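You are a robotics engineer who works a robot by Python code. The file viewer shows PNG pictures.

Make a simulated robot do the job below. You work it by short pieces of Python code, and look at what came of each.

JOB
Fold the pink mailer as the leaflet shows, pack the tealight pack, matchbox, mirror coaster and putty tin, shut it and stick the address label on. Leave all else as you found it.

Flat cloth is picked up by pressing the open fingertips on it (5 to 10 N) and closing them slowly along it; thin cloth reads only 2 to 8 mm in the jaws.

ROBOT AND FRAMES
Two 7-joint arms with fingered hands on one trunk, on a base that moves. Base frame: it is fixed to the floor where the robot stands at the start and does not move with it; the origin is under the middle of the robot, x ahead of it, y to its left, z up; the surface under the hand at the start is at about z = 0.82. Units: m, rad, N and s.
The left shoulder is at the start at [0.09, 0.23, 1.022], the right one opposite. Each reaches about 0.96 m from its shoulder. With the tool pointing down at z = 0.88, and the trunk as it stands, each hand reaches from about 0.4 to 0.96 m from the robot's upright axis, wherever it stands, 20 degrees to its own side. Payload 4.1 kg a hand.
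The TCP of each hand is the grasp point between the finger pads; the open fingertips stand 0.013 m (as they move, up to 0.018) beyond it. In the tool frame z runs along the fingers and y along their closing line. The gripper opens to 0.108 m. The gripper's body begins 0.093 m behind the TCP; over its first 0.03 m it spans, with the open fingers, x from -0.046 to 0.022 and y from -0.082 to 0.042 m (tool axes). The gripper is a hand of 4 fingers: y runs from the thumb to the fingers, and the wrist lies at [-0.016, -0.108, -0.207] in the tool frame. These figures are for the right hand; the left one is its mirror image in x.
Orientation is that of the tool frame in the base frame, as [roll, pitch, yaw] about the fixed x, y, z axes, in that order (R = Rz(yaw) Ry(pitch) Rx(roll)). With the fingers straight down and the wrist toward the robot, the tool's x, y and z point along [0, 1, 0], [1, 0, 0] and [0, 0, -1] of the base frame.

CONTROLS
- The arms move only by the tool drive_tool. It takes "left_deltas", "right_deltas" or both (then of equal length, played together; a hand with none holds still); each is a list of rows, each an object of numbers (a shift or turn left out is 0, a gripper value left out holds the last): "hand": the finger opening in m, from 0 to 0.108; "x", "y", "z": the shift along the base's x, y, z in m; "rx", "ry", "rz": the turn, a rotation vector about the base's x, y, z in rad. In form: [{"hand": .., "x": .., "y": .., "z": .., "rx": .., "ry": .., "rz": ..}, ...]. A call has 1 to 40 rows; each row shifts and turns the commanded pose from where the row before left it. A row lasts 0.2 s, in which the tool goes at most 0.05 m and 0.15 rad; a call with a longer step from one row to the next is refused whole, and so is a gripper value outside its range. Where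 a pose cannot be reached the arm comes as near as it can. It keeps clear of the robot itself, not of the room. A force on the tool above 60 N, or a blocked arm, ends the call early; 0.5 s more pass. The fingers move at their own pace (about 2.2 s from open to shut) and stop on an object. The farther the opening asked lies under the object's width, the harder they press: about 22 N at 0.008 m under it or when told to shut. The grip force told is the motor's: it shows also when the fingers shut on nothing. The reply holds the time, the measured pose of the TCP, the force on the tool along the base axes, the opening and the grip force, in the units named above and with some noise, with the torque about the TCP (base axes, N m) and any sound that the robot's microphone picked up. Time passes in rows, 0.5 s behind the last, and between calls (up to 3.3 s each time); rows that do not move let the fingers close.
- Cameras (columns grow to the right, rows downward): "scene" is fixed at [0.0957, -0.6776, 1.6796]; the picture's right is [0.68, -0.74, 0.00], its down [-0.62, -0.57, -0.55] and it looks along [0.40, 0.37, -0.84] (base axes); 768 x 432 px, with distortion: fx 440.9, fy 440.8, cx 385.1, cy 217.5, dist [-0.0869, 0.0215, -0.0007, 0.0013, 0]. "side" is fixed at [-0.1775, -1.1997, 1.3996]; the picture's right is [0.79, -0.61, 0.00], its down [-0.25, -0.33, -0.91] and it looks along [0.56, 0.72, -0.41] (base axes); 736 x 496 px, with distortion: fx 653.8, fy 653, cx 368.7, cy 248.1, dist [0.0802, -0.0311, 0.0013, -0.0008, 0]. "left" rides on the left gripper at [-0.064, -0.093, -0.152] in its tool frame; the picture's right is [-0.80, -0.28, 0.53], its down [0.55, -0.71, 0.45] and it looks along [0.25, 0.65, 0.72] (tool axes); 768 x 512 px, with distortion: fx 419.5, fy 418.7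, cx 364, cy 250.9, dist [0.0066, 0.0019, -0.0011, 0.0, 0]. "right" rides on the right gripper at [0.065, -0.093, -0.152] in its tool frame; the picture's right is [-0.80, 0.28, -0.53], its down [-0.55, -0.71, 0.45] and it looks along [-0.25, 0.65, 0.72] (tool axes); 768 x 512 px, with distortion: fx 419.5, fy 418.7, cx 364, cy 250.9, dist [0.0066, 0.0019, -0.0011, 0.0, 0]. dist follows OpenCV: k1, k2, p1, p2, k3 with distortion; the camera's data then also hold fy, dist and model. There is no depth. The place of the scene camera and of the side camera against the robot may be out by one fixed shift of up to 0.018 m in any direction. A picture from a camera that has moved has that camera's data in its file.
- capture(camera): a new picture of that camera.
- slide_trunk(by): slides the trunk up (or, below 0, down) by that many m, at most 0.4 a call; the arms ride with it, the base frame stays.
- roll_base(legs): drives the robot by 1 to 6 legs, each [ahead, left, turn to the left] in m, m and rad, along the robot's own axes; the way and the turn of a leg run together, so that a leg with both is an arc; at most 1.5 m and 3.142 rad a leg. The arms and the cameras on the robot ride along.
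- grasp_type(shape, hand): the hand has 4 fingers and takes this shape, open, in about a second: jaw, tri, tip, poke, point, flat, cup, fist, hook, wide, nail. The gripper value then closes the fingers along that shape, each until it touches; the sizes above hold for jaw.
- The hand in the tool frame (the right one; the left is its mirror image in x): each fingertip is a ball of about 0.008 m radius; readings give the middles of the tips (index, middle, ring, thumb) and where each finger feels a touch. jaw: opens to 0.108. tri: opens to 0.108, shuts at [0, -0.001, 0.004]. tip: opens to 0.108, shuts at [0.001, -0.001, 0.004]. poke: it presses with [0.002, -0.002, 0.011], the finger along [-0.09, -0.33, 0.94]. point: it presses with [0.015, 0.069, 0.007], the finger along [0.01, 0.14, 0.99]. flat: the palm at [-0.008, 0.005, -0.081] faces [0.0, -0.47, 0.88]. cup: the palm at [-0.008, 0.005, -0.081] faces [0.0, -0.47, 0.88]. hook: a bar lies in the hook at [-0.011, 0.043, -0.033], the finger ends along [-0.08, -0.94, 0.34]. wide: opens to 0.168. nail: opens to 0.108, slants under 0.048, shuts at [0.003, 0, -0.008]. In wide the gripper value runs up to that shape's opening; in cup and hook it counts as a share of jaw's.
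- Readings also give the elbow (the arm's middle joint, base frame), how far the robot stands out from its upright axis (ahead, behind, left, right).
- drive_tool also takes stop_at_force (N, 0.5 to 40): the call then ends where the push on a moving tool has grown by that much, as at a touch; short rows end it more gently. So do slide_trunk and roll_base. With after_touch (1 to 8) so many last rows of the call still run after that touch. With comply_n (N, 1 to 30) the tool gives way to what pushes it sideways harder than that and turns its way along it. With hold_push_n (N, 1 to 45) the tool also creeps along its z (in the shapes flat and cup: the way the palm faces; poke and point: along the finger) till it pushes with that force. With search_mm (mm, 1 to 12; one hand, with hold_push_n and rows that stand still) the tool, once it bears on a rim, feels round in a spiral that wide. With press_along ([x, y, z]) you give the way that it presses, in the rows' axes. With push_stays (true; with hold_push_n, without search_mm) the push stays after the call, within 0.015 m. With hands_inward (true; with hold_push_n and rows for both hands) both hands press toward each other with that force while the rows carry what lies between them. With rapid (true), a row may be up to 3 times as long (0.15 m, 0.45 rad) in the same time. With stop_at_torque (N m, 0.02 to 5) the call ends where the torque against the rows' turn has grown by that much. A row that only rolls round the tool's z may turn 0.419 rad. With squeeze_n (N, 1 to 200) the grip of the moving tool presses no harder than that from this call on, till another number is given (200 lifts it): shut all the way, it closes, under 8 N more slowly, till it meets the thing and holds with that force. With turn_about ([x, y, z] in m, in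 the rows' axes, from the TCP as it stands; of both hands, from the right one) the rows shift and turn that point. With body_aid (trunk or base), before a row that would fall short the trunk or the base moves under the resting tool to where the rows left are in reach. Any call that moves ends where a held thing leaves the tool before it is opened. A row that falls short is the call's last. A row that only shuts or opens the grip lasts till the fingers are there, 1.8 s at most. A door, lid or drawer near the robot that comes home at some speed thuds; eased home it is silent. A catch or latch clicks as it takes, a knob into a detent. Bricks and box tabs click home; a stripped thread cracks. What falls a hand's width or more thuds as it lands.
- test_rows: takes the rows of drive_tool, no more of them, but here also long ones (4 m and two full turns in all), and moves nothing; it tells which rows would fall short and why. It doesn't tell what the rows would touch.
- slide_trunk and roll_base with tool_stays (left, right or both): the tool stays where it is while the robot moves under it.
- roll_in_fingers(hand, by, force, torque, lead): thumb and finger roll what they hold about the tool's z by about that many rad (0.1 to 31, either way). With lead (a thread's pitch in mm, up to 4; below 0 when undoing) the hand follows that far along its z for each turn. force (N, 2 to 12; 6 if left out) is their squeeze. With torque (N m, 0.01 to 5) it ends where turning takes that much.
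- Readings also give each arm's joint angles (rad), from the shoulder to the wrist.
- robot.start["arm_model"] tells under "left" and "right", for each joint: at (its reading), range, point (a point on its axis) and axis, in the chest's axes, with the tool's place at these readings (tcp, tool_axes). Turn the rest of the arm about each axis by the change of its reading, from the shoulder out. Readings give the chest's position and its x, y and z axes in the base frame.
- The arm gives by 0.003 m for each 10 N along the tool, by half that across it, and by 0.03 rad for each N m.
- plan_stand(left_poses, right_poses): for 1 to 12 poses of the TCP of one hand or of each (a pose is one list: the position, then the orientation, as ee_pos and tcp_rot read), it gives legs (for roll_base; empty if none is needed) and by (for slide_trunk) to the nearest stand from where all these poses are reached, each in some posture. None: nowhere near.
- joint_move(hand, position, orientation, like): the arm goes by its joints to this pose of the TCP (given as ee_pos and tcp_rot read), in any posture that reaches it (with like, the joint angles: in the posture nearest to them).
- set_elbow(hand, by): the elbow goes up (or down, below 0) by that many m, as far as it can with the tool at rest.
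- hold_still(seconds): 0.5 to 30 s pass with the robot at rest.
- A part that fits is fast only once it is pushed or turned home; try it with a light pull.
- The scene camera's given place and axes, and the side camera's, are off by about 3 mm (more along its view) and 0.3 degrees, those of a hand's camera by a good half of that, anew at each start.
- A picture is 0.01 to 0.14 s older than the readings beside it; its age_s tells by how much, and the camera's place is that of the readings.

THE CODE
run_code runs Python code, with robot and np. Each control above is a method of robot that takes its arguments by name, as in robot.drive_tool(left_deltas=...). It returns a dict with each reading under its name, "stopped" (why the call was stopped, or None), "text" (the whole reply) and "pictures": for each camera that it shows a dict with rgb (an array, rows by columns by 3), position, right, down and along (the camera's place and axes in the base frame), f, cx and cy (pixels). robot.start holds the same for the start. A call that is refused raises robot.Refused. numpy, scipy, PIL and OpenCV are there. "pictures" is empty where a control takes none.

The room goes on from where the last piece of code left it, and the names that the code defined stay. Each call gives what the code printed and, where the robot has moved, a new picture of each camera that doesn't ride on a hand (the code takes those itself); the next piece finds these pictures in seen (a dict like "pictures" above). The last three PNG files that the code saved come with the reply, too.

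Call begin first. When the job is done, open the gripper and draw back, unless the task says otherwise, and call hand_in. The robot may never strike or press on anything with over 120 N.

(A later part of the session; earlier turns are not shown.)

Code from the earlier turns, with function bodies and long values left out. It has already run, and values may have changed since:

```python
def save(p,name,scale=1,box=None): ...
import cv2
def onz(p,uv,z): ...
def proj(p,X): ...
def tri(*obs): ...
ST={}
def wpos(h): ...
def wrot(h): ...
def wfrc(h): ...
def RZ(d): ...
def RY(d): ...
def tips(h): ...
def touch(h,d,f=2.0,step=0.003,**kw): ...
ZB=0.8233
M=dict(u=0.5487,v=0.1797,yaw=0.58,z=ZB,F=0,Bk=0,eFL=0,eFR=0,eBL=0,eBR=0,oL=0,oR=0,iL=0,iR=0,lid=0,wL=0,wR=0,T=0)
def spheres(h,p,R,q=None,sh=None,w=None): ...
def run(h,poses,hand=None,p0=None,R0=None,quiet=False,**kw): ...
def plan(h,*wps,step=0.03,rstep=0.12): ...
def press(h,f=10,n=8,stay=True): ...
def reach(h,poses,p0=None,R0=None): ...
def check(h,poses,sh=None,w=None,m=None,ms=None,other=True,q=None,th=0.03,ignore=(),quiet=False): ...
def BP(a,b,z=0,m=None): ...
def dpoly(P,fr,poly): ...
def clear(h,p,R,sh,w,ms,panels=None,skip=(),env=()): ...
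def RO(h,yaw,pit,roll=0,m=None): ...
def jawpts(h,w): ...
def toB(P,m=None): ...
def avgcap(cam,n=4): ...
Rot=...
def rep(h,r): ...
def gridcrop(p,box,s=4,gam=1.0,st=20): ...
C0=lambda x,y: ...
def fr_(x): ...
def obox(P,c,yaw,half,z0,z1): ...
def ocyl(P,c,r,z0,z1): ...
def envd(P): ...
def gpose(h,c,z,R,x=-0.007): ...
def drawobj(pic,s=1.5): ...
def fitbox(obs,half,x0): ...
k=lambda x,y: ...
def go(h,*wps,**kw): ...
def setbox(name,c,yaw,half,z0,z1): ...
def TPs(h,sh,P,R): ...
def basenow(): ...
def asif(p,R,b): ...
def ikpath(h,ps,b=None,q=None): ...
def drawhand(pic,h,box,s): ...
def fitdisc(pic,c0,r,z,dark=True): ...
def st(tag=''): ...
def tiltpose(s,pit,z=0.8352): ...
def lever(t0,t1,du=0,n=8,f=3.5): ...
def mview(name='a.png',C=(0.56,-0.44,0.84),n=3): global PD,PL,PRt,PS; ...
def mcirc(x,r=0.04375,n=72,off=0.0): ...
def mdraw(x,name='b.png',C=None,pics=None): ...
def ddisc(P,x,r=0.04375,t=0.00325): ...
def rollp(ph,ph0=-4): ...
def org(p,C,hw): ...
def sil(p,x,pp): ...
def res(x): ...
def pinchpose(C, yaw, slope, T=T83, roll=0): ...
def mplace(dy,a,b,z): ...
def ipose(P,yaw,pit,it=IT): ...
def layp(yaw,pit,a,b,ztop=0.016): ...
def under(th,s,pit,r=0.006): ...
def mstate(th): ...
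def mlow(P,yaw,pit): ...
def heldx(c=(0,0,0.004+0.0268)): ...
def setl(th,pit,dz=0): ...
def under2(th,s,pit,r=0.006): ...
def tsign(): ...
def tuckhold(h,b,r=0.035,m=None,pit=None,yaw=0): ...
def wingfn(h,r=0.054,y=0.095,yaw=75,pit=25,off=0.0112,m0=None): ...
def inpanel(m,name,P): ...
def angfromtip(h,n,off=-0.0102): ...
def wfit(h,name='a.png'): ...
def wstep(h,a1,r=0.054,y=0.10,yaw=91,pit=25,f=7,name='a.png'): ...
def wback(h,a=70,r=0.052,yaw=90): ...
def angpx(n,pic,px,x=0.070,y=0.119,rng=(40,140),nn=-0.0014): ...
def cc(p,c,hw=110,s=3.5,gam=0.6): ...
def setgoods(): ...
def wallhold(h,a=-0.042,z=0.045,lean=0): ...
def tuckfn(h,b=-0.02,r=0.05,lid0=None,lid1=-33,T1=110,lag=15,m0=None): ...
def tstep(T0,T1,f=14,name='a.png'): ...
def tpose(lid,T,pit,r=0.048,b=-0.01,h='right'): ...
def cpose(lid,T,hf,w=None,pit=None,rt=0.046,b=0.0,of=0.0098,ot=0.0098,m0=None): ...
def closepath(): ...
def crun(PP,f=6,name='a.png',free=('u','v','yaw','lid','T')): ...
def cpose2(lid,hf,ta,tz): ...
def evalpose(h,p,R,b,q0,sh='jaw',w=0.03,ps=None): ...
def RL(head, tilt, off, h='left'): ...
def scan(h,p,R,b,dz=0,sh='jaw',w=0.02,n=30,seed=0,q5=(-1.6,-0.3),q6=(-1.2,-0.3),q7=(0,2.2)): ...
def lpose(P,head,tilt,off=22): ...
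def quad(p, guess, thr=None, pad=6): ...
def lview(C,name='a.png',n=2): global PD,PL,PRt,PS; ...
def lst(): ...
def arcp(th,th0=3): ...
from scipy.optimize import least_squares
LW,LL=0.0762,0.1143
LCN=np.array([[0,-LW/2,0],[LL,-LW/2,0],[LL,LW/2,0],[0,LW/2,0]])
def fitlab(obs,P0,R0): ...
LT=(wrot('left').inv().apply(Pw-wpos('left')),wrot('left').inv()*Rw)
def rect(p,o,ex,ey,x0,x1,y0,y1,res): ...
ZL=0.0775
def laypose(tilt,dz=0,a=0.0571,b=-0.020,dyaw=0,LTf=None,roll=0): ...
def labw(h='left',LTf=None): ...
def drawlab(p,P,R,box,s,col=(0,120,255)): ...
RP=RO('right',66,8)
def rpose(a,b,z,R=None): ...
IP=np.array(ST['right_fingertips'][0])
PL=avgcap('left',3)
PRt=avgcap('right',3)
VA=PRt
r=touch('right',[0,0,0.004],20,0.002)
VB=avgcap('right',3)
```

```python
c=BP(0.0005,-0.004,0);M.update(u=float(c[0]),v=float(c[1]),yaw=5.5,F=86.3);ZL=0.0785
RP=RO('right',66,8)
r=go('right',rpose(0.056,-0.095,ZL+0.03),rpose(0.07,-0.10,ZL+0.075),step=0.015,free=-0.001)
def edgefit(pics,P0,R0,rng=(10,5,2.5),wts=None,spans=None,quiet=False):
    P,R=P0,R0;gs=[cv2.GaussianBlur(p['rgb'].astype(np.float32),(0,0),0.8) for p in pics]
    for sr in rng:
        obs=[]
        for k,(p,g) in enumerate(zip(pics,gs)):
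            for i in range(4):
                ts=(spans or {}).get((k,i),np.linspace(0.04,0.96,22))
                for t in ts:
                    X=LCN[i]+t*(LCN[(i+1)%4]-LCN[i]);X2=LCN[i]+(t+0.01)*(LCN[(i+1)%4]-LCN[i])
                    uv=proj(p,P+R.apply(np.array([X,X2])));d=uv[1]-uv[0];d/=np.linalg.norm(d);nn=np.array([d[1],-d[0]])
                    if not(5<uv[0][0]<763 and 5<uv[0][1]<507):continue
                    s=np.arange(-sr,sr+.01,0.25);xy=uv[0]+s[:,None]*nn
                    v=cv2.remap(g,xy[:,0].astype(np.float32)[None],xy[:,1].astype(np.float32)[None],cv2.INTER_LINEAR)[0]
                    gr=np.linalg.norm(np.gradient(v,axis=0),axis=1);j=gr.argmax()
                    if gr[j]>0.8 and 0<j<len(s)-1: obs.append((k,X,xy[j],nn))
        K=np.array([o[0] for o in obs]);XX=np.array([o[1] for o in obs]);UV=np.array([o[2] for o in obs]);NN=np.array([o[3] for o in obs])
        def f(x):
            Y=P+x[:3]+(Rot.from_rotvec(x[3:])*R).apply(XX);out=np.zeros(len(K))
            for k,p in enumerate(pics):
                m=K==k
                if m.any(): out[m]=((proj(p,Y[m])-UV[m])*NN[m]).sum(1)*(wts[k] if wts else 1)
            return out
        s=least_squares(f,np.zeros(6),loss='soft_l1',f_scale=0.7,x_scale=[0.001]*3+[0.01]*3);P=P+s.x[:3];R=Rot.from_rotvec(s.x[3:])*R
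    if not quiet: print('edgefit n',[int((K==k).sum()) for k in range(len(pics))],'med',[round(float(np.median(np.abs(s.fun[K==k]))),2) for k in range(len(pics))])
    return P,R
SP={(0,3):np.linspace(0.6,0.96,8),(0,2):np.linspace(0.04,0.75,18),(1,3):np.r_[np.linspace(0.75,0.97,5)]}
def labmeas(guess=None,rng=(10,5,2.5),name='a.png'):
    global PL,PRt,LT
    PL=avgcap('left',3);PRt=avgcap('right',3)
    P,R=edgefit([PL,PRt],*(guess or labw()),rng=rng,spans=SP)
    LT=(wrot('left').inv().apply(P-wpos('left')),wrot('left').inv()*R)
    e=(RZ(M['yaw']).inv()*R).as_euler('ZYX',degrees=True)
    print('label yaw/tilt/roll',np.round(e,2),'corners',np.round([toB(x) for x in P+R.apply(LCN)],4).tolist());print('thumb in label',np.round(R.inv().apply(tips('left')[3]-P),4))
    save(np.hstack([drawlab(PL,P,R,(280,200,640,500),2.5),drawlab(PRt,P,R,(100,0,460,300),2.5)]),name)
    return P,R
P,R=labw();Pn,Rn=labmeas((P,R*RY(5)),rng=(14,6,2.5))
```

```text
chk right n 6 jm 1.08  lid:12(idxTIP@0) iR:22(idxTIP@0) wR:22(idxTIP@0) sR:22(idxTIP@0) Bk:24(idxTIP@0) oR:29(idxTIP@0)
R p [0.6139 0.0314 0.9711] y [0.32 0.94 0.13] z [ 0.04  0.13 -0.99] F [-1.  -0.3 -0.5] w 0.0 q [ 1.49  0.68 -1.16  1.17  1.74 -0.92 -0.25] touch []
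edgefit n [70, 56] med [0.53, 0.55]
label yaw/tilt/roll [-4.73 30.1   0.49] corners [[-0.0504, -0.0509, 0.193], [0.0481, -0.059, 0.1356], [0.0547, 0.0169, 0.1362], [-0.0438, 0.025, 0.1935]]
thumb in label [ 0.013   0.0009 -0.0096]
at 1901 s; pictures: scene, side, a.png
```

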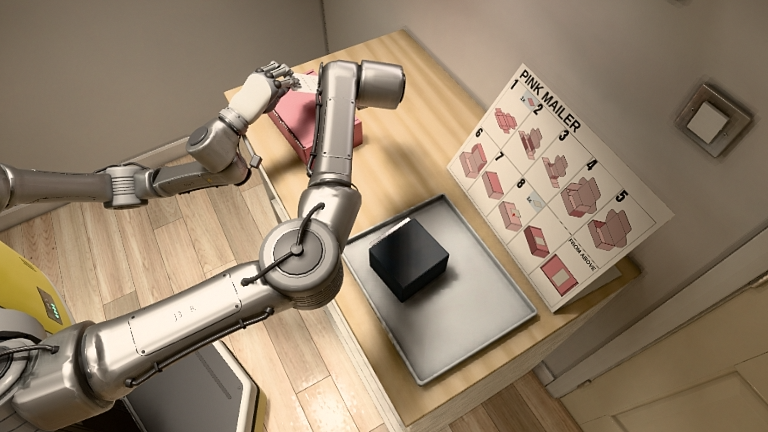

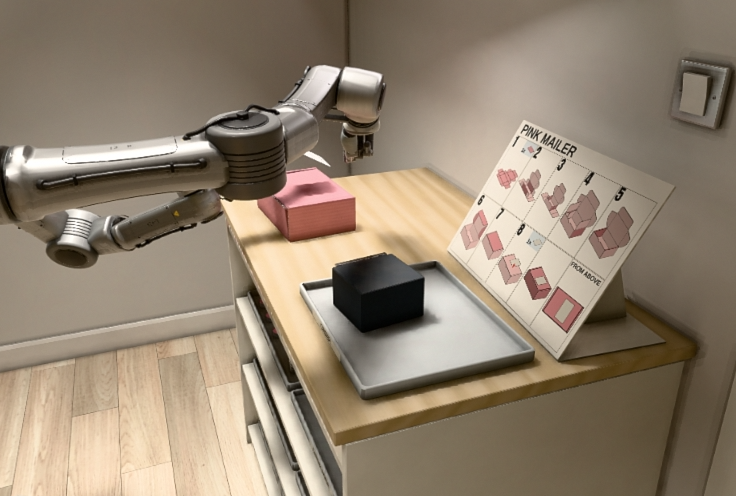

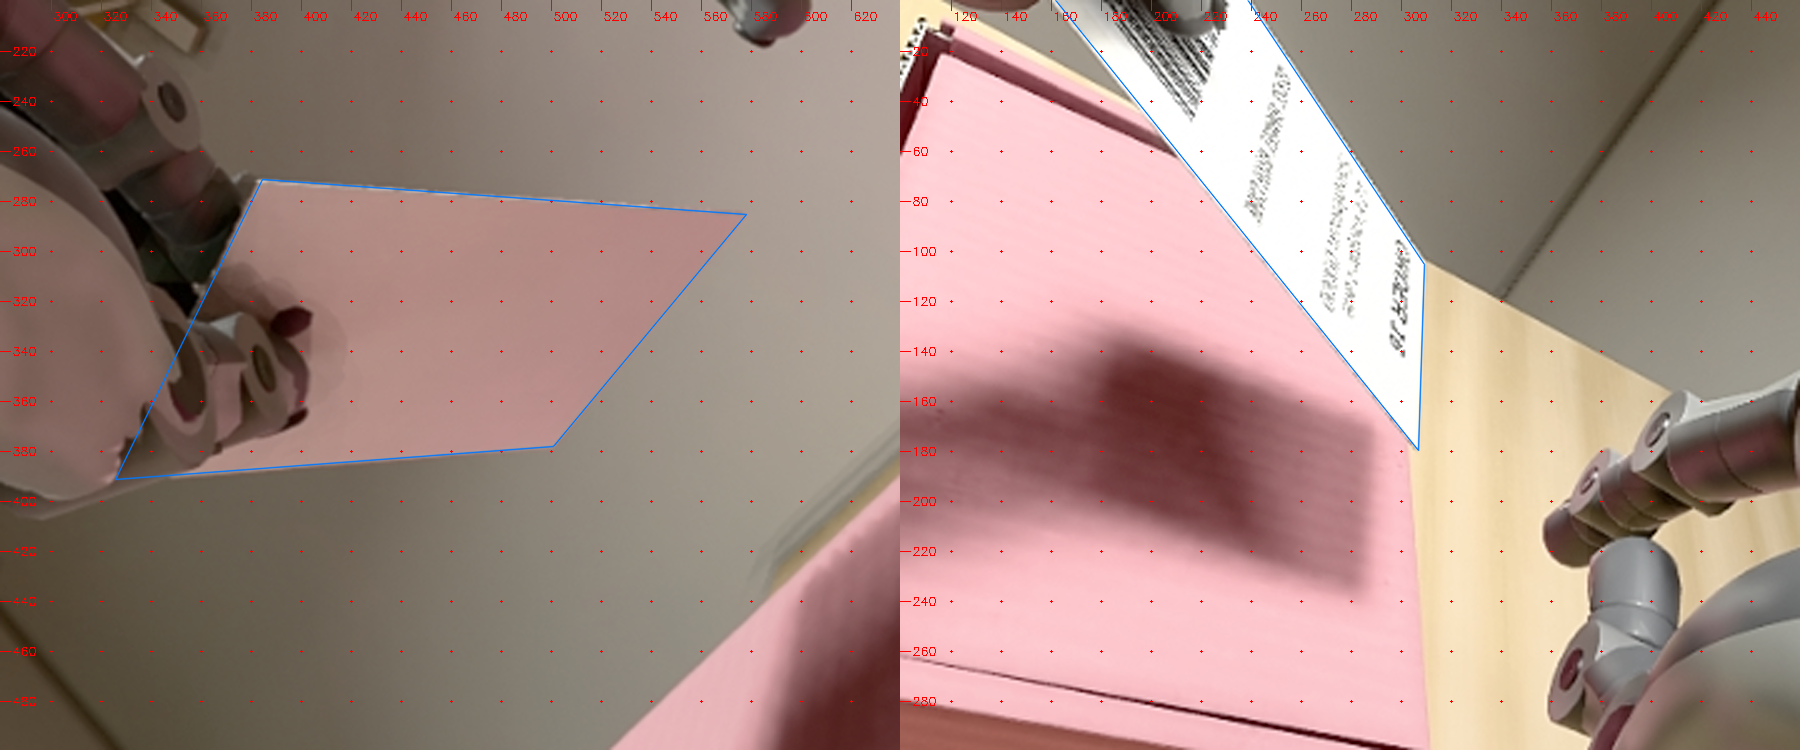

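```python
r=go('left',laypose(28,dz=0.010),step=0.008,rstep=0.03,squeeze_n=9)
Pn,Rn=labmeas();lst()
```

```text
chk left n 7 jm 0.59  F:29(thumb1@6)
L p [0.5085 0.1597 0.9599] y [ 0.47 -0.08  0.88] z [ 0.72  0.61 -0.33] F [-0.3  0.5 -0.6] w 0.0 q [ 0.63  0.22 -0.7   1.56 -1.14 -1.07  1.05] touch [0, 1, 3]
edgefit n [70, 69] med [0.51, 0.59]
label yaw/tilt/roll [ 0.42 27.88 -0.35] corners [[-0.0434, -0.0599, 0.1424], [0.0576, -0.0592, 0.0889], [0.0568, 0.017, 0.0885], [-0.0442, 0.0163, 0.142]]
thumb in label [ 0.0128  0.0013 -0.0088]
[[0.52, 0.1559, 0.9597], [0.5076, 0.1682, 0.9658], [0.4961, 0.18, 0.9705], [0.5079, 0.1616, 0.9517]] [-0.3516, -0.3658, -0.3792, -0.3591] [[-0.009, 0.0001, 0.0038], [0.0079, -0.0015, 0.0023], None, [-0.0008, -0.0012, 0.0028]] [-0.3  0.5 -0.6] 0.0 9.5
at 1903 s; pictures: scene, side, a.png
```

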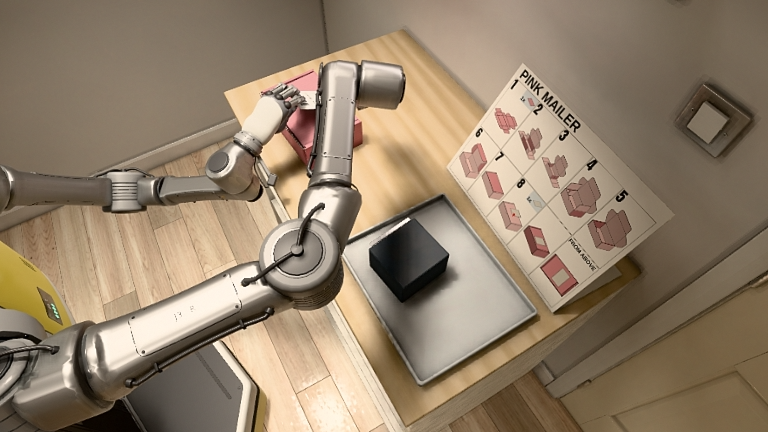

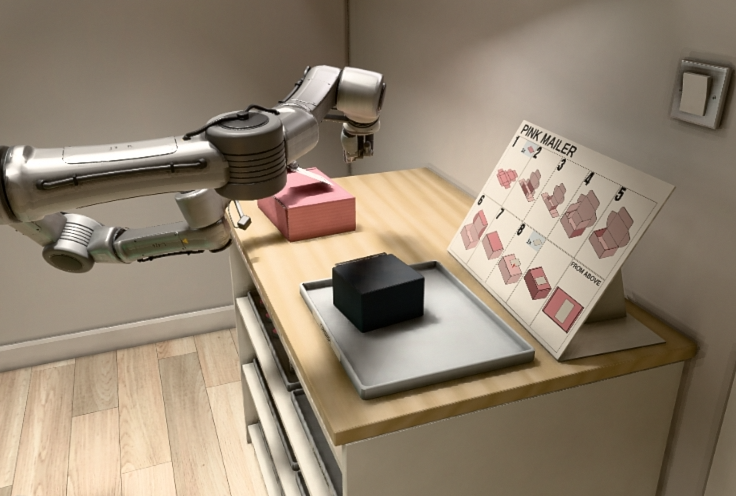

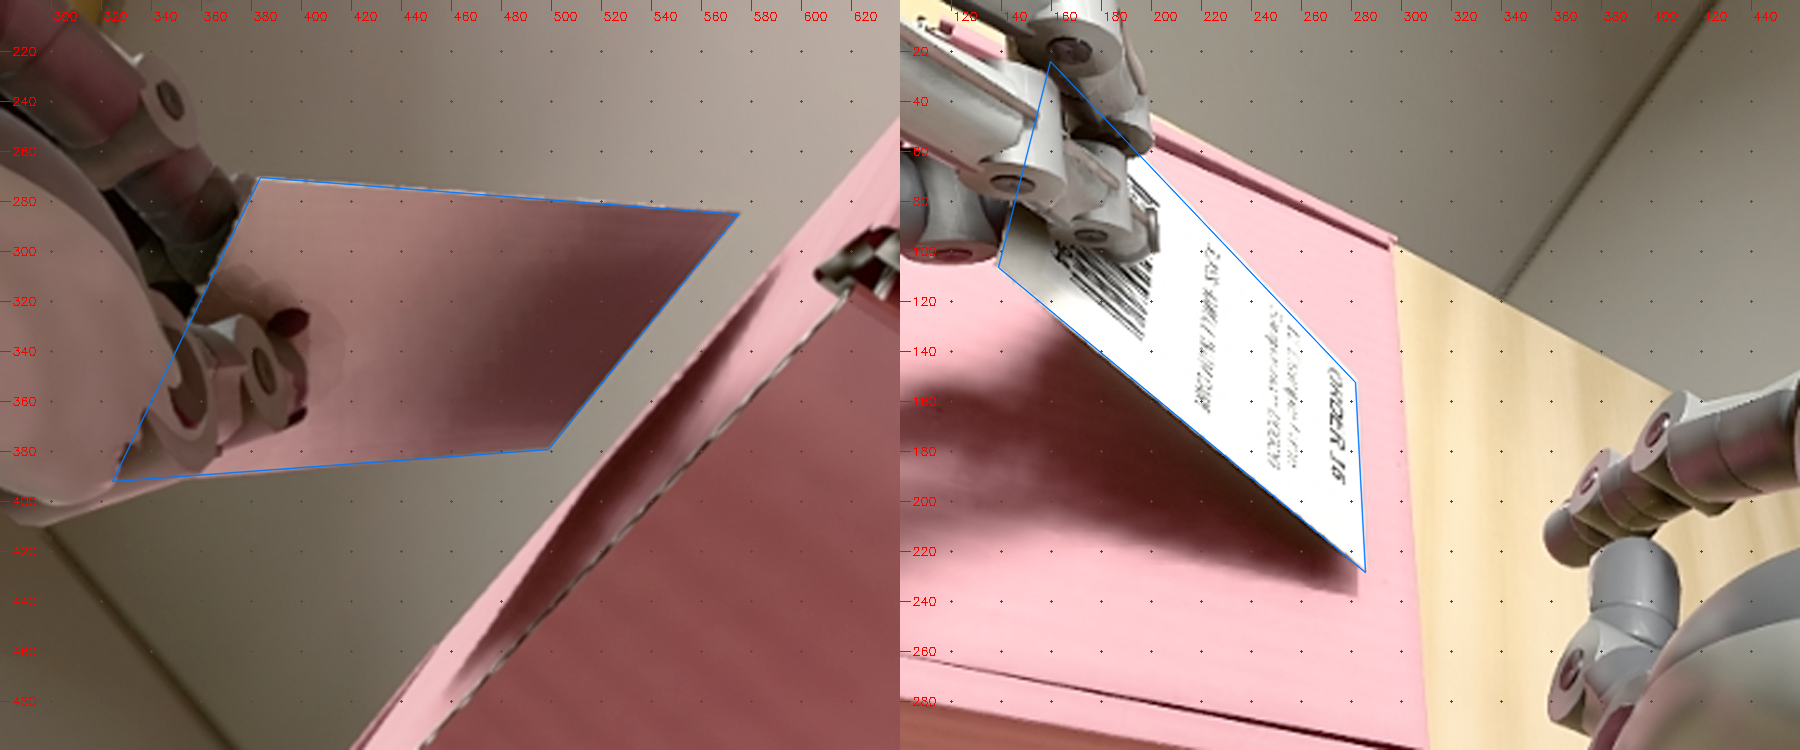

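```python
pc,Rc_=laypose(27,dz=0.0)
ea=RZ(M['yaw']).apply([1,0,0]);eb=RZ(M['yaw']).apply([0,1,0]);ez=np.array([0,0,1.])
def arcl(th,th0=27,r_=0.101):
    a,b=np.radians(th),np.radians(th0)
    return pc-ea*r_*(np.cos(a)-np.cos(b))+ez*r_*(np.sin(a)-np.sin(b)),Rc_
ps=plan('left',(pc,Rc_),step=0.002,rstep=0.01)+[arcl(t) for t in (26,25,24,23,22,21)]
check('left',ps,w=0.0)
r=run('left',ps,stop_at_force=3);print(r['stopped'])
P,R=labw();Pn,Rn=labmeas((P,R*RY(-6)),rng=(12,5,2.5));lst()
```

```text
chk left n 12 jm 0.63  F:9(thumb1@11) lid:12(thumb1@11) T:14(thumb1@11)
L p [0.5019 0.1612 0.9396] y [ 0.45 -0.08  0.89] z [ 0.73  0.61 -0.31] F [-0.1  0.1  0.1] w 0.0 q [ 0.6   0.25 -0.72  1.54 -1.2  -1.07  1.13] touch [0, 1, 3]
None
edgefit n [31, 68] med [0.49, 0.22]
label yaw/tilt/roll [ 0.14 21.    1.88] corners [[-0.0511, -0.0577, 0.1193], [0.0556, -0.0574, 0.0784], [0.0563, 0.0187, 0.0807], [-0.0504, 0.0185, 0.1217]]
thumb in label [ 0.0109  0.0011 -0.0082]
[[0.5133, 0.1564, 0.9401], [0.5008, 0.1705, 0.9454], [0.4894, 0.1815, 0.9501], [0.5009, 0.1632, 0.9323]] [-0.3531, -0.369, -0.3817, -0.3618] [[-0.01, 0.0013, 0.0049], [0.0097, -0.002, 0.0021], None, [0.0, -0.0012, 0.0031]] [-0.1  0.1  0.1] 0.0 8.9
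at 1906 s; pictures: scene, side, a.png
```

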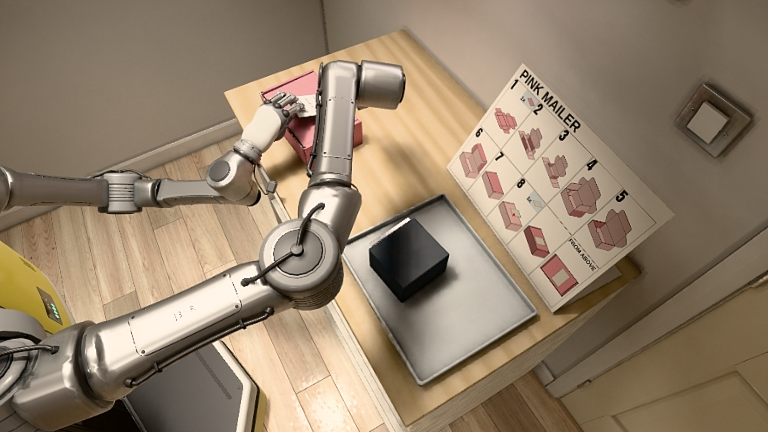

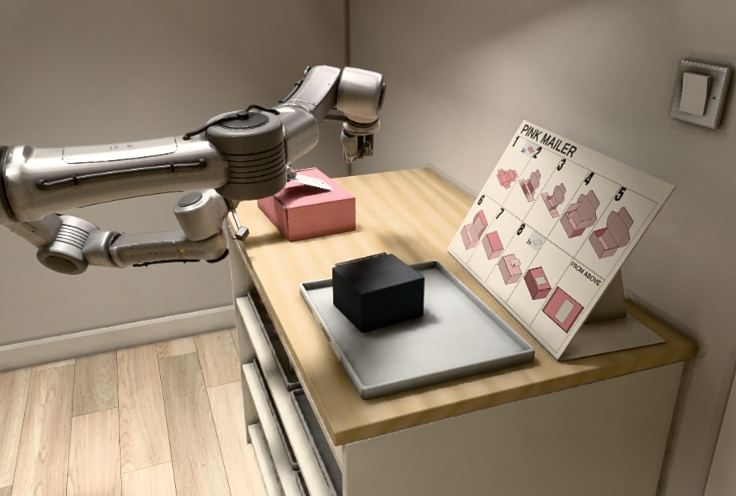

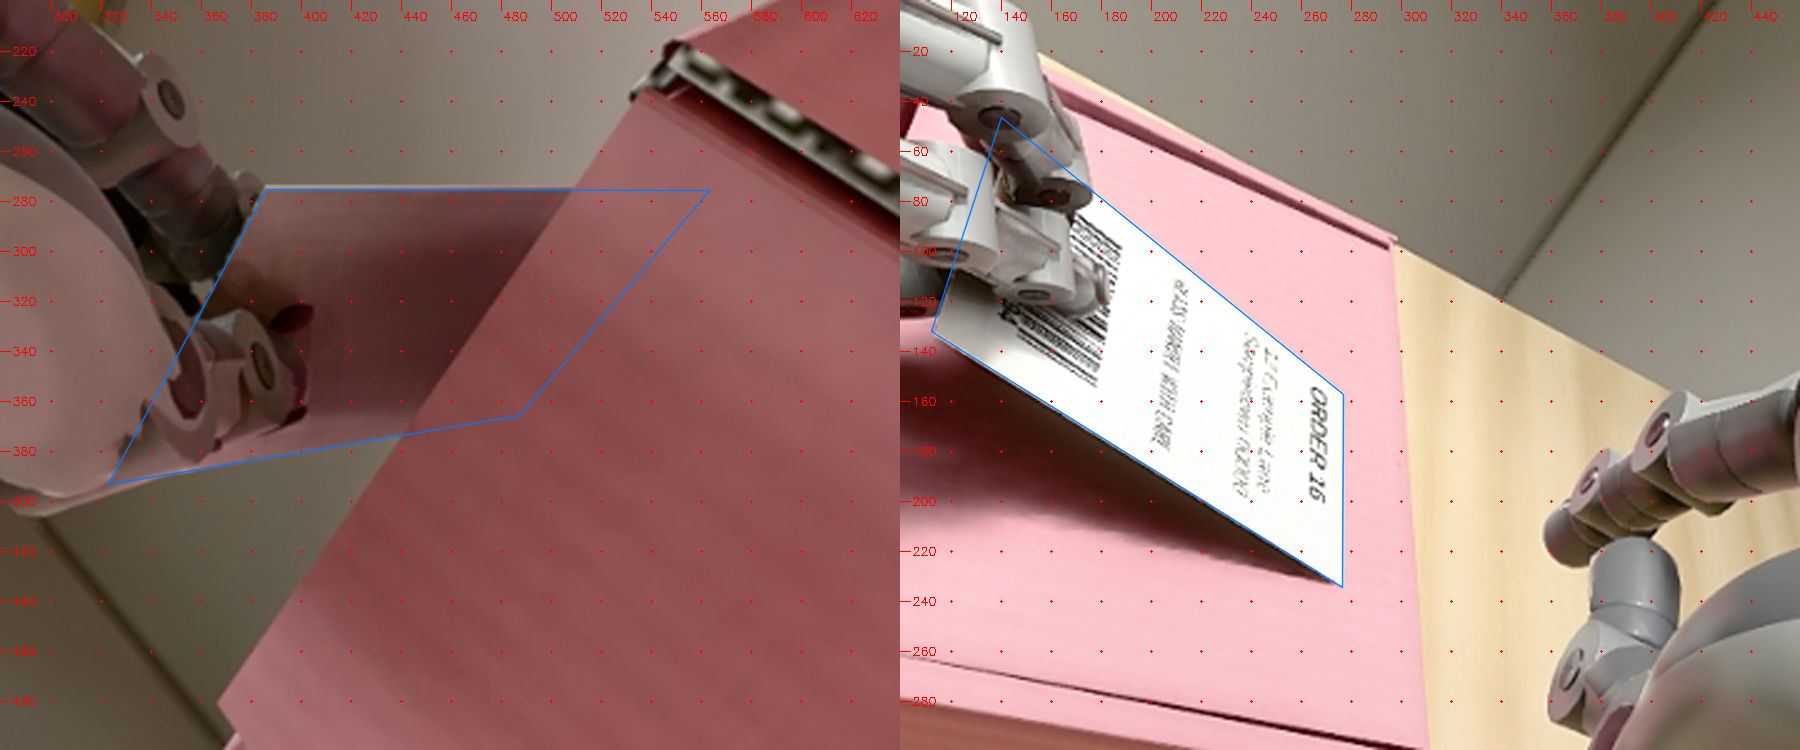

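```python
def labclear(h,p,R,skip=('idx',)):
    P,r,N=spheres(h,p,R);fr=(Pn,)+tuple(Rn.as_matrix().T);d=dpoly(P,fr,[tuple(x[:2]) for x in LCN])-r
    d=np.where([not n.startswith(skip) for n in N],d,9);j=d.argmin();return round(float(d[j]),4),N[j]
for yaw,pit in ((66,8),(66,0),(74,4),(74,-2)):
    R=RO('right',yaw,pit);p,_=rpose(0.051,-0.019,ZL+0.009,R)
    ps=plan('right',rpose(0.056,-0.019,ZL+0.04,R),(p,R))
    print(yaw,pit,labclear('right',p,R));q,b=check('right',ps,th=0.02);print(np.round(q,2),reach('right',ps))
```

```text
66 8 (0.0138, 'thumb2')
  chk right n 5 jm 0.92  lid:2(idxTIP@4) other:58(thumb2@4)
[ 1.45  0.52 -1.23  1.13  1.63 -0.78 -0.16] True
66 0 (0.0194, 'thumb2')
  chk right n 5 jm 0.83  lid:1(idxTIP@4) other:57(thumb2@4)
[ 1.52  0.44 -1.25  0.97  1.68 -0.95 -0.2 ] True
74 4 (0.0196, 'thumb2')
  chk right n 5 jm 0.75  lid:2(idxTIP@4)
[ 1.49  0.4  -1.15  0.84  1.79 -0.98 -0.51] True
74 -2 (0.0236, 'thumb2')
  chk right n 5 jm 0.51  lid:1(idxTIP@4)
[ 1.56  0.31 -1.17  0.66  1.79 -1.1  -0.55] True
at 1906 s; pictures: scene, side
```

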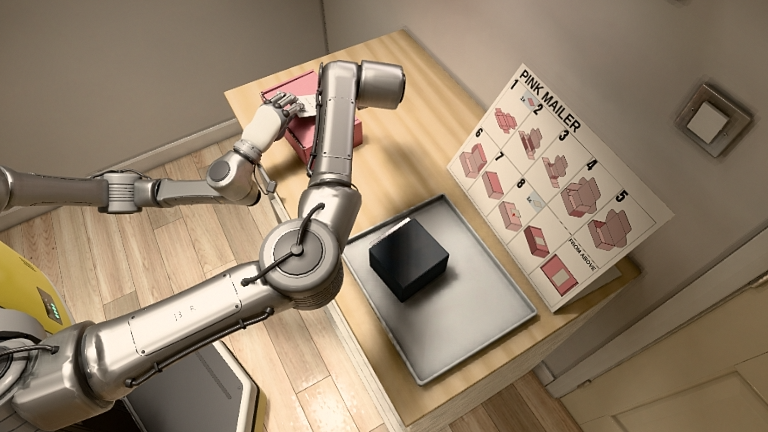

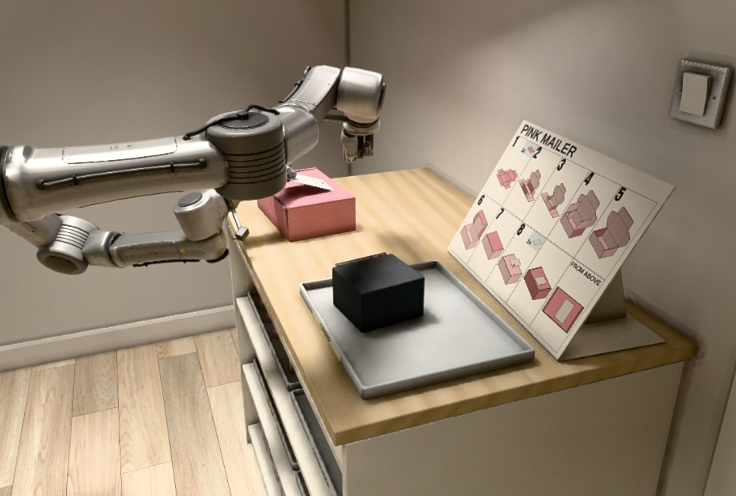

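```python
r=go('right',rpose(0.056,-0.02,ZL+0.045),step=0.012)
r=go('right',rpose(0.0505,-0.019,ZL+0.018),step=0.006)
t=toB(tips('right')[0]);print(t)
r=touch('right',ea*(0.0505-t[0])+eb*(-0.019-t[1]),20,0.002);print(toB(tips('right')[0]))
r=touch('right',[0,0,-0.012],2.0,0.0008);rep('right',r)
r=press('right',3,5);print(toB(tips('right')[0]),ST['right_touch'])
lst()
PL=avgcap('left',2);PRt=avgcap('right',2)
save(np.hstack([drawlab(PL,Pn,Rn,(280,200,640,500),2.5),drawlab(PRt,Pn,Rn,(100,20,460,320),2.5)]),'a.png')
```

```text
chk right n 8 jm 0.93  
R p [0.5934 0.109  0.9414] y [0.32 0.94 0.14] z [ 0.04  0.13 -0.99] F [-0.4 -1.1 -0.8] w 0.0 q [ 1.52  0.54 -1.23  1.11  1.68 -0.83 -0.16] touch []
  chk right n 5 jm 0.93  lid:11(idxTIP@4) Bk:26(idxTIP@4) other:57(thumb2@4)
R p [0.5875 0.1067 0.9141] y [0.32 0.94 0.15] z [ 0.05  0.14 -0.99] F [ 0.4 -0.5  0.1] w 0.0 q [ 1.47  0.55 -1.25  1.17  1.64 -0.78 -0.13] touch []
[ 0.0508 -0.0163  0.101 ]
[ 0.0497 -0.0188  0.0989]
w 0.0 gf 0.0 [[0.0527, -0.0201, 0.0876], [0.0411, -0.1053, 0.1371], [0.0403, -0.0556, 0.1109]] F [ 0.7 -0.5  1.1] other [ 0.1  0.3 -0.8]  []
R p [0.5877 0.1034 0.8969] y [0.32 0.94 0.15] z [ 0.04  0.14 -0.99] F [ 0.9 -1.6  3.1] w 0.0 q [ 1.44  0.55 -1.25  1.17  1.62 -0.76 -0.13] touch [0]
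[ 0.0512 -0.0181  0.0834] [[0.0167, 0.067, 0.0051], None, None, None]
[[0.5133, 0.1564, 0.9397], [0.5012, 0.1704, 0.9448], [0.4893, 0.1815, 0.9497], [0.5012, 0.1633, 0.9308]] [-0.3532, -0.3689, -0.3817, -0.3618] [[-0.0099, 0.0012, 0.005], [0.009, -0.0018, 0.0027], None, [-0.0001, -0.001, 0.0032]] [0.  0.3 0.6] 0.0 8.8
at 1917 s; pictures: scene, side, a.png
```

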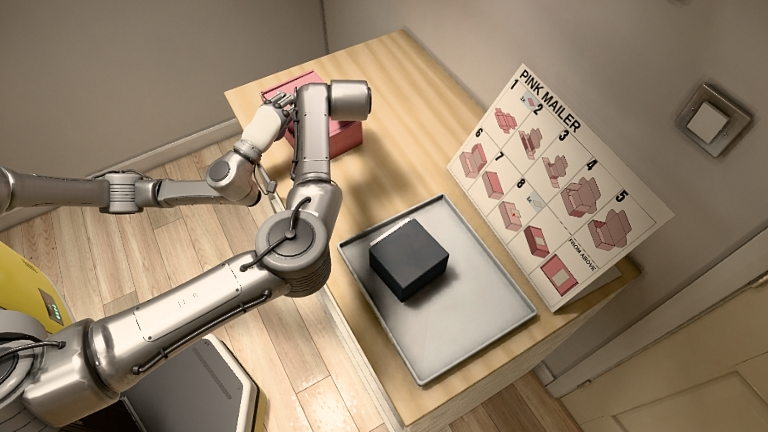

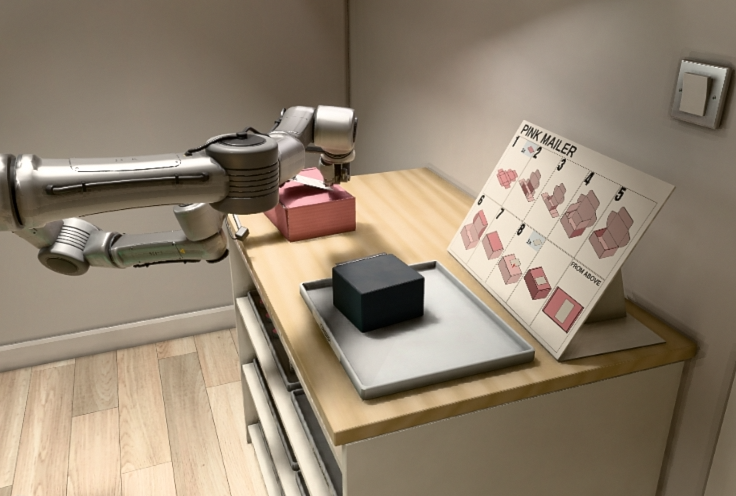

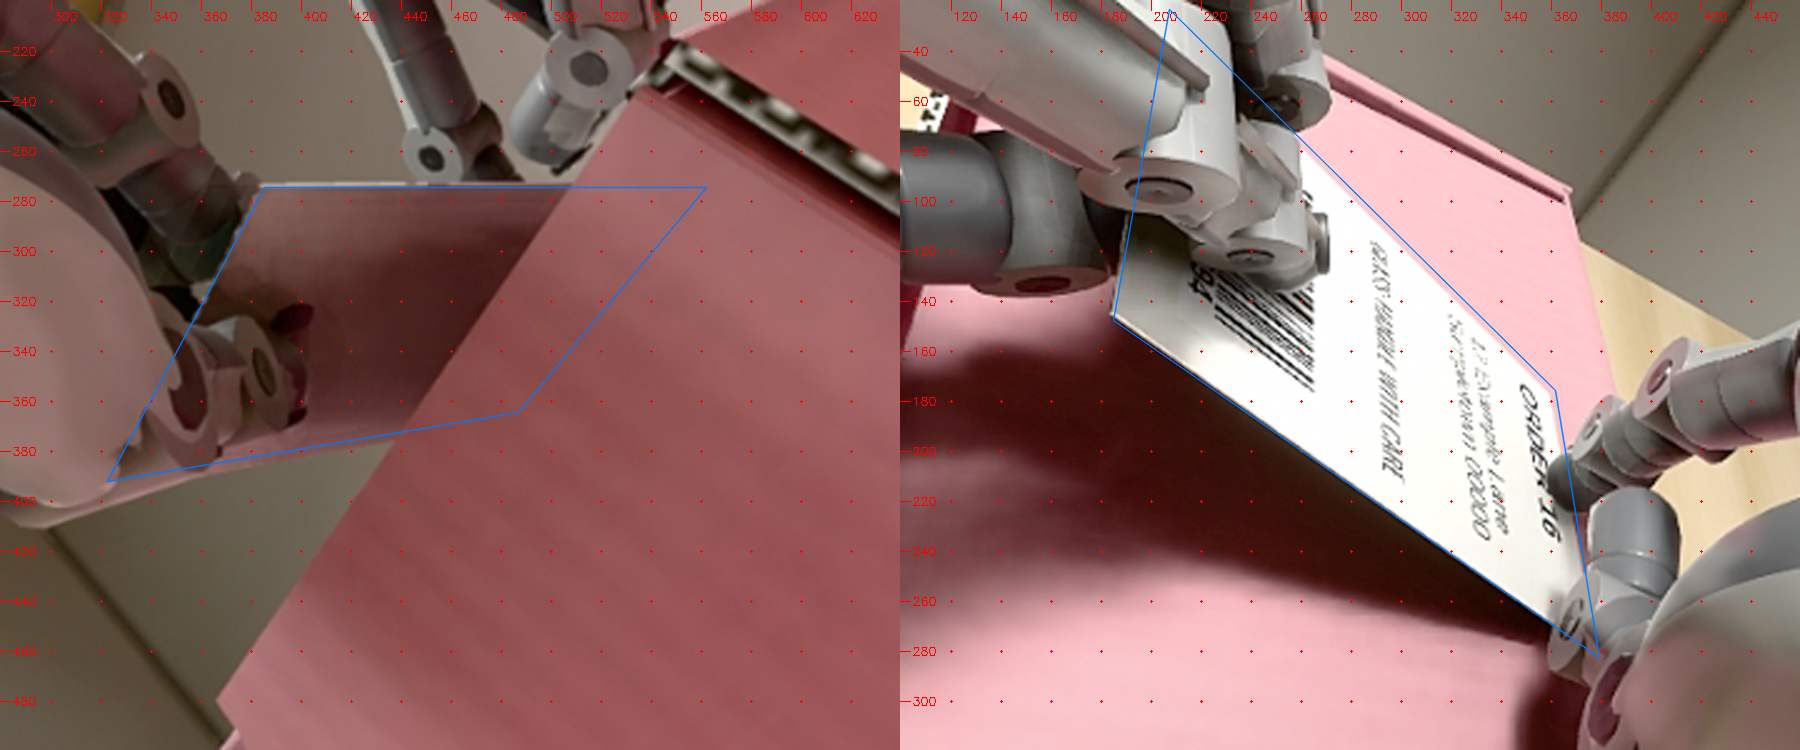

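```python
cp=wpos('right')+wrot('right').apply(ST['right_touch'][0]);print(toB(cp),Rn.inv().apply(cp-Pn),ST['right_fingertips'][0],Rn.inv().apply(tips('right')[0]-Pn))
# release path: thumb tip fixed while opening, then back and down with the hand pitching up
def thumbt(w): return jawpts('left',w)[1]
th0=tips('left')[3];R0=wrot('left');print(toB(th0),ST['left_fingertips'][3],thumbt(0))
def relpose(w,da,dz,dp):
    R=Rot.from_rotvec(eb*np.radians(dp))*R0;return th0+ea*da+ez*dz-R.apply(thumbt(w)),R
seq=[(0.004,0,0,0),(0.008,0,0,0),(0.012,0,0,1),(0.016,0,0,2),(0.02,0,0,3),(0.024,-0.001,-0.002,5),(0.028,-0.002,-0.004,7),(0.032,-0.003,-0.006,9),(0.036,-0.004,-0.008,11),(0.04,-0.005,-0.010,13),(0.04,-0.007,-0.012,15),(0.04,-0.010,-0.013,16),(0.04,-0.015,-0.013,16),(0.04,-0.02,-0.013,16),(0.04,-0.03,-0.010,16),(0.04,-0.04,-0.005,16)]
for s in seq:
    p,R=relpose(*s);print(s,np.round(toB(p),4),clear('left',p,R,'jaw',s[0],[M]),np.round(toB(p+R.apply(jawpts('left',s[0])[0])),4))
```

```text
[ 0.0494 -0.0182  0.0787] [ 0.1084  0.0011 -0.0032] [0.0151, 0.0685, 0.0006] [0.1084 0.0013 0.0018]
[-0.0431 -0.0182  0.1075] [-0.0008, -0.008, 0.0034] [-0.001 -0.008  0.003]
(0.004, 0, 0, 0) [-0.0414 -0.0205  0.1175] (np.float64(0.010610413411910692), 'F', 'thumb1') [-0.0383 -0.0113  0.1285]
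(0.008, 0, 0, 0) [-0.0404 -0.0211  0.1192] (np.float64(0.01141748587811844), 'F', 'thumb1') [-0.0364 -0.0121  0.132 ]
(0.012, 0, 0, 1) [-0.0391 -0.0216  0.1208] (np.float64(0.012921741689835776), 'F', 'thumb1') [-0.034  -0.0129  0.1353]
(0.016, 0, 0, 2) [-0.0378 -0.0221  0.1224] (np.float64(0.014595957713816193), 'F', 'thumb1') [-0.0315 -0.0136  0.1385]
(0.02, 0, 0, 3) [-0.0365 -0.0226  0.1239] (np.float64(0.01617410834146746), 'F', 'thumb1') [-0.0289 -0.0144  0.1416]
(0.024, -0.001, -0.002, 5) [-0.0357 -0.0231  0.1232] (np.float64(0.016172829109950347), 'lid', 'thumb2') [-0.0265 -0.0152  0.1424]
(0.028, -0.002, -0.004, 7) [-0.0349 -0.0237  0.1224] (np.float64(0.01524097186479603), 'lid', 'thumb2') [-0.0239 -0.0159  0.1429]
(0.032, -0.003, -0.006, 9) [-0.034  -0.0242  0.1216] (np.float64(0.014129352601609598), 'lid', 'thumb2') [-0.0211 -0.0167  0.1433]
(0.036, -0.004, -0.008, 11) [-0.033  -0.0247  0.1206] (np.float64(0.012925921233313306), 'lid', 'thumbTIP') [-0.0182 -0.0175  0.1434]
(0.04, -0.005, -0.01, 13) [-0.0319 -0.0252  0.1195] (np.float64(0.010844269630917985), 'lid', 'thumbTIP') [-0.015  -0.0183  0.1433]
(0.04, -0.007, -0.012, 15) [-0.0331 -0.0252  0.1169] (np.float64(0.008887117952256003), 'lid', 'thumbTIP') [-0.0155 -0.0183  0.1401]
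(0.04, -0.01, -0.013, 16) [-0.0358 -0.0252  0.1156] (np.float64(0.007940773034992115), 'lid', 'thumbTIP') [-0.0177 -0.0183  0.1385]
(0.04, -0.015, -0.013, 16) [-0.0408 -0.0252  0.1156] (np.float64(0.008020998999707346), 'lid', 'thumbTIP') [-0.0227 -0.0183  0.1385]
(0.04, -0.02, -0.013, 16) [-0.0458 -0.0252  0.1156] (np.float64(0.008101224964422577), 'lid', 'thumbTIP') [-0.0277 -0.0183  0.1385]
(0.04, -0.03, -0.01, 16) [-0.0558 -0.0252  0.1186] (np.float64(0.011261290696670131), 'lid', 'thumbTIP') [-0.0377 -0.0183  0.1415]
(0.04, -0.04, -0.005, 16) [-0.0658 -0.0252  0.1236] (np.float64(0.01637562823888463), 'F', 'thumbTIP') [-0.0477 -0.0183  0.1465]
at 1917 s; pictures: none, as the robot has not moved
```

```python
S1=seq[:10]
r=run('left',[relpose(*s) for s in S1],hand=[s[0] for s in S1],stop_at_force=4);print(r['stopped'])
print(toB(tips('left')[3]),ST['left_touch'],toB(tips('right')[0]),wfrc('right'),ST['right_touch'])
PL=avgcap('left',2);PRt=avgcap('right',2)
Rg=RZ(M['yaw'])*RY(15);Pg=BP(0.056,-0.0194,ZL)-Rg.apply([LL,0,0])
Pn,Rn=edgefit([PRt],Pg,Rg,rng=(14,6,2.5),spans={(0,3):np.linspace(0.7,0.97,6),(0,1):np.linspace(0.6,0.97,8),(0,2):np.linspace(0.03,0.6,14)})
print(np.round((RZ(M['yaw']).inv()*Rn).as_euler('ZYX',degrees=True),2),np.round([toB(x) for x in Pn+Rn.apply(LCN)],4).tolist())
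save(np.hstack([drawlab(PL,Pn,Rn,(280,200,640,500),2.5),drawlab(PRt,Pn,Rn,(100,20,460,320),2.5)]),'a.png')
```

```text
L p [0.5125 0.1577 0.9417] y [ 0.63 -0.07  0.77] z [ 0.64  0.6  -0.48] F [-0.1  0.5 -0.5] w 0.0374 q [ 0.67  0.22 -0.7   1.61 -0.88 -1.15  0.8 ] touch []
None
[-0.0487 -0.0183  0.0969] None [ 0.0515 -0.0178  0.0831] [0.2396 1.5468 1.9   ] [[0.0168, 0.0659, 0.0054], None, None, None]
edgefit n [49] med [0.17]
[ 1.73 17.15  6.21] [[-0.0537, -0.0419, 0.0946], [0.0554, -0.0386, 0.0609], [0.0556, 0.0372, 0.0687], [-0.0536, 0.0339, 0.1024]]
at 1920 s; pictures: scene, side, a.png
```

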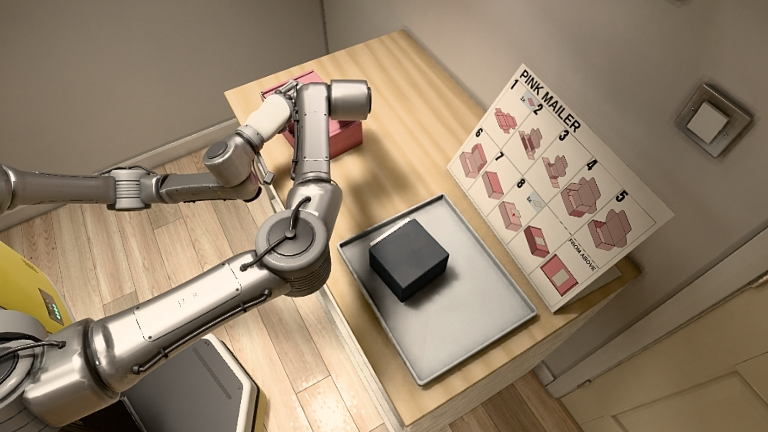

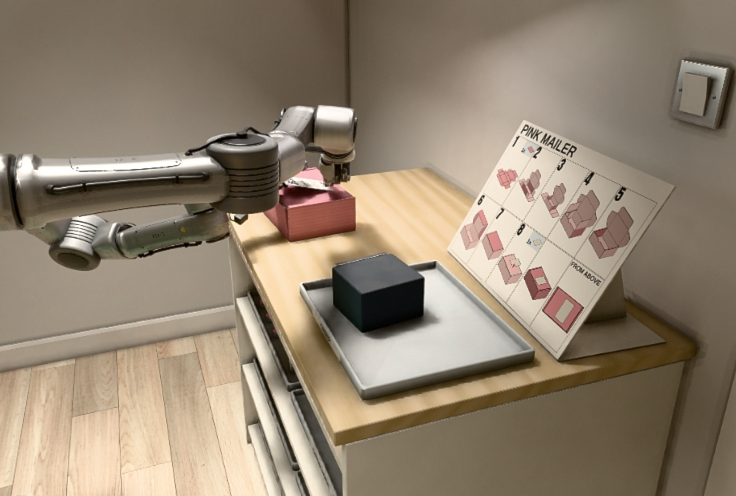

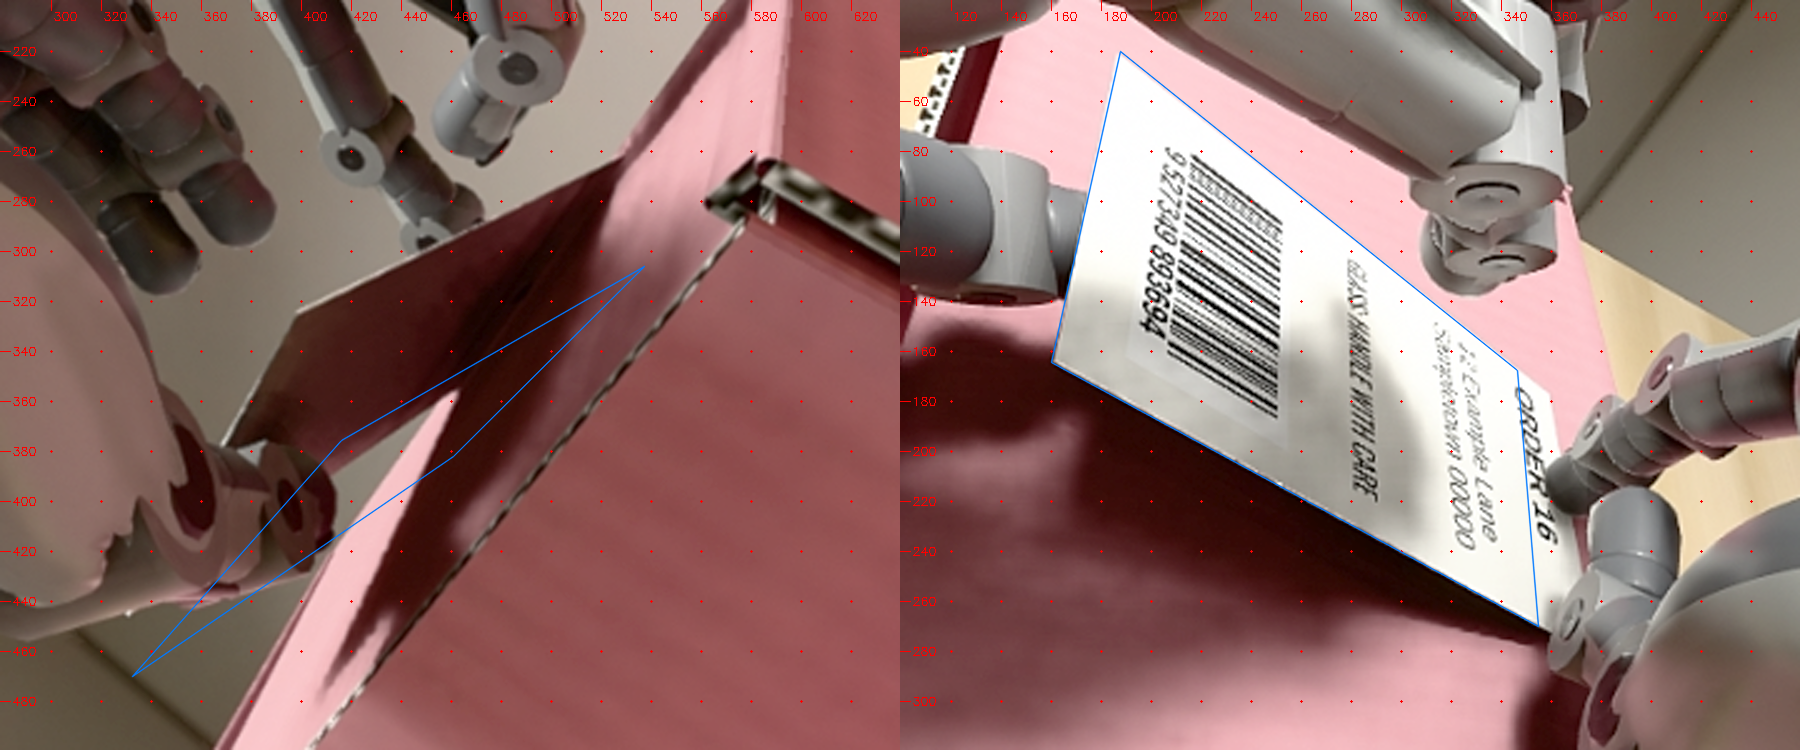

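```python
def cfit(obs,t0=15):
    def pose(x):
        R=RZ(M['yaw']+x[2])*RY(x[3]);return BP(x[0],x[1],ZL)-R.apply([LL,0,0]),R
    def f(x):
        P,R=pose(x);X=P+R.apply(LCN);return np.concatenate([w*(proj(p,X[[i]])[0]-uv) for p,i,uv,w in obs])
    s=least_squares(f,[0.056,-0.0194,0,t0],x_scale=[0.001,0.001,1,1]);print('a,b,yaw,tilt',np.round(s.x,4),'res',np.round(s.fun,1));return pose(s.x)
Pn,Rn=cfit([(PRt,3,(187.5,40),1),(PRt,0,(160.5,165),1),(PRt,2,(358,176),1),(PL,0,(397.5,324.5),0.7),(PL,1,(528,262.5),0.7)])
print(np.round([toB(x) for x in Pn+Rn.apply(LCN)],4).tolist())
```

```text
a,b,yaw,tilt [ 0.055  -0.0195 -0.1707 15.7357] res [-1.4  1.8  0.8 -1.3 -0.1  1.2 -0.6 -0.4 -0.8  0.4]
[[-0.0551, -0.0573, 0.1095], [0.0549, -0.0576, 0.0785], [0.0551, 0.0186, 0.0785], [-0.0549, 0.0189, 0.1095]]
at 1920 s; pictures: none, as the robot has not moved
```

```python
S2=[(0.04,-0.007,-0.012,15),(0.04,-0.009,-0.0135,16),(0.04,-0.011,-0.015,17),(0.04,-0.013,-0.016,17),(0.04,-0.015,-0.016,17),(0.04,-0.017,-0.016,17),(0.04,-0.019,-0.016,17),(0.04,-0.021,-0.016,17),(0.04,-0.023,-0.015,17),(0.04,-0.026,-0.014,17),(0.04,-0.03,-0.012,17),(0.04,-0.035,-0.009,17),(0.04,-0.04,-0.005,17)]
print(min(clear('left',*relpose(*s),'jaw',0.04,[M])[0] for s in S2))
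r=run('left',[relpose(*s) for s in S2],stop_at_force=4);print(r['stopped'])
print(toB(tips('left')[3]),ST['left_touch'],toB(tips('right')[0]),wfrc('right'),ST['right_touch'])
PL=avgcap('left',2);PRt=avgcap('right',2)
Rg=RZ(M['yaw']);Pg=BP(-0.0571,-0.02,ZL-0.001)
save(np.hstack([drawlab(PL,Pg,Rg,(280,200,640,500),2.5),drawlab(PRt,Pg,Rg,(100,20,460,320),2.5)]),'a.png')
```

```text
0.004994777093320999
L p [0.4792 0.1538 0.9467] y [ 0.69 -0.06  0.72] z [ 0.6   0.6  -0.53] F [ 0.1  0.3 -0.3] w 0.0405 q [ 0.64  0.21 -0.71  1.75 -0.8  -1.26  0.65] touch []
None
[-0.0838 -0.0189  0.1032] None [ 0.0508 -0.0195  0.0826] [ 0.7239 -0.2932  3.3   ] [[0.0159, 0.0662, 0.0064], None, None, None]
at 1923 s; pictures: scene, side, a.png
```

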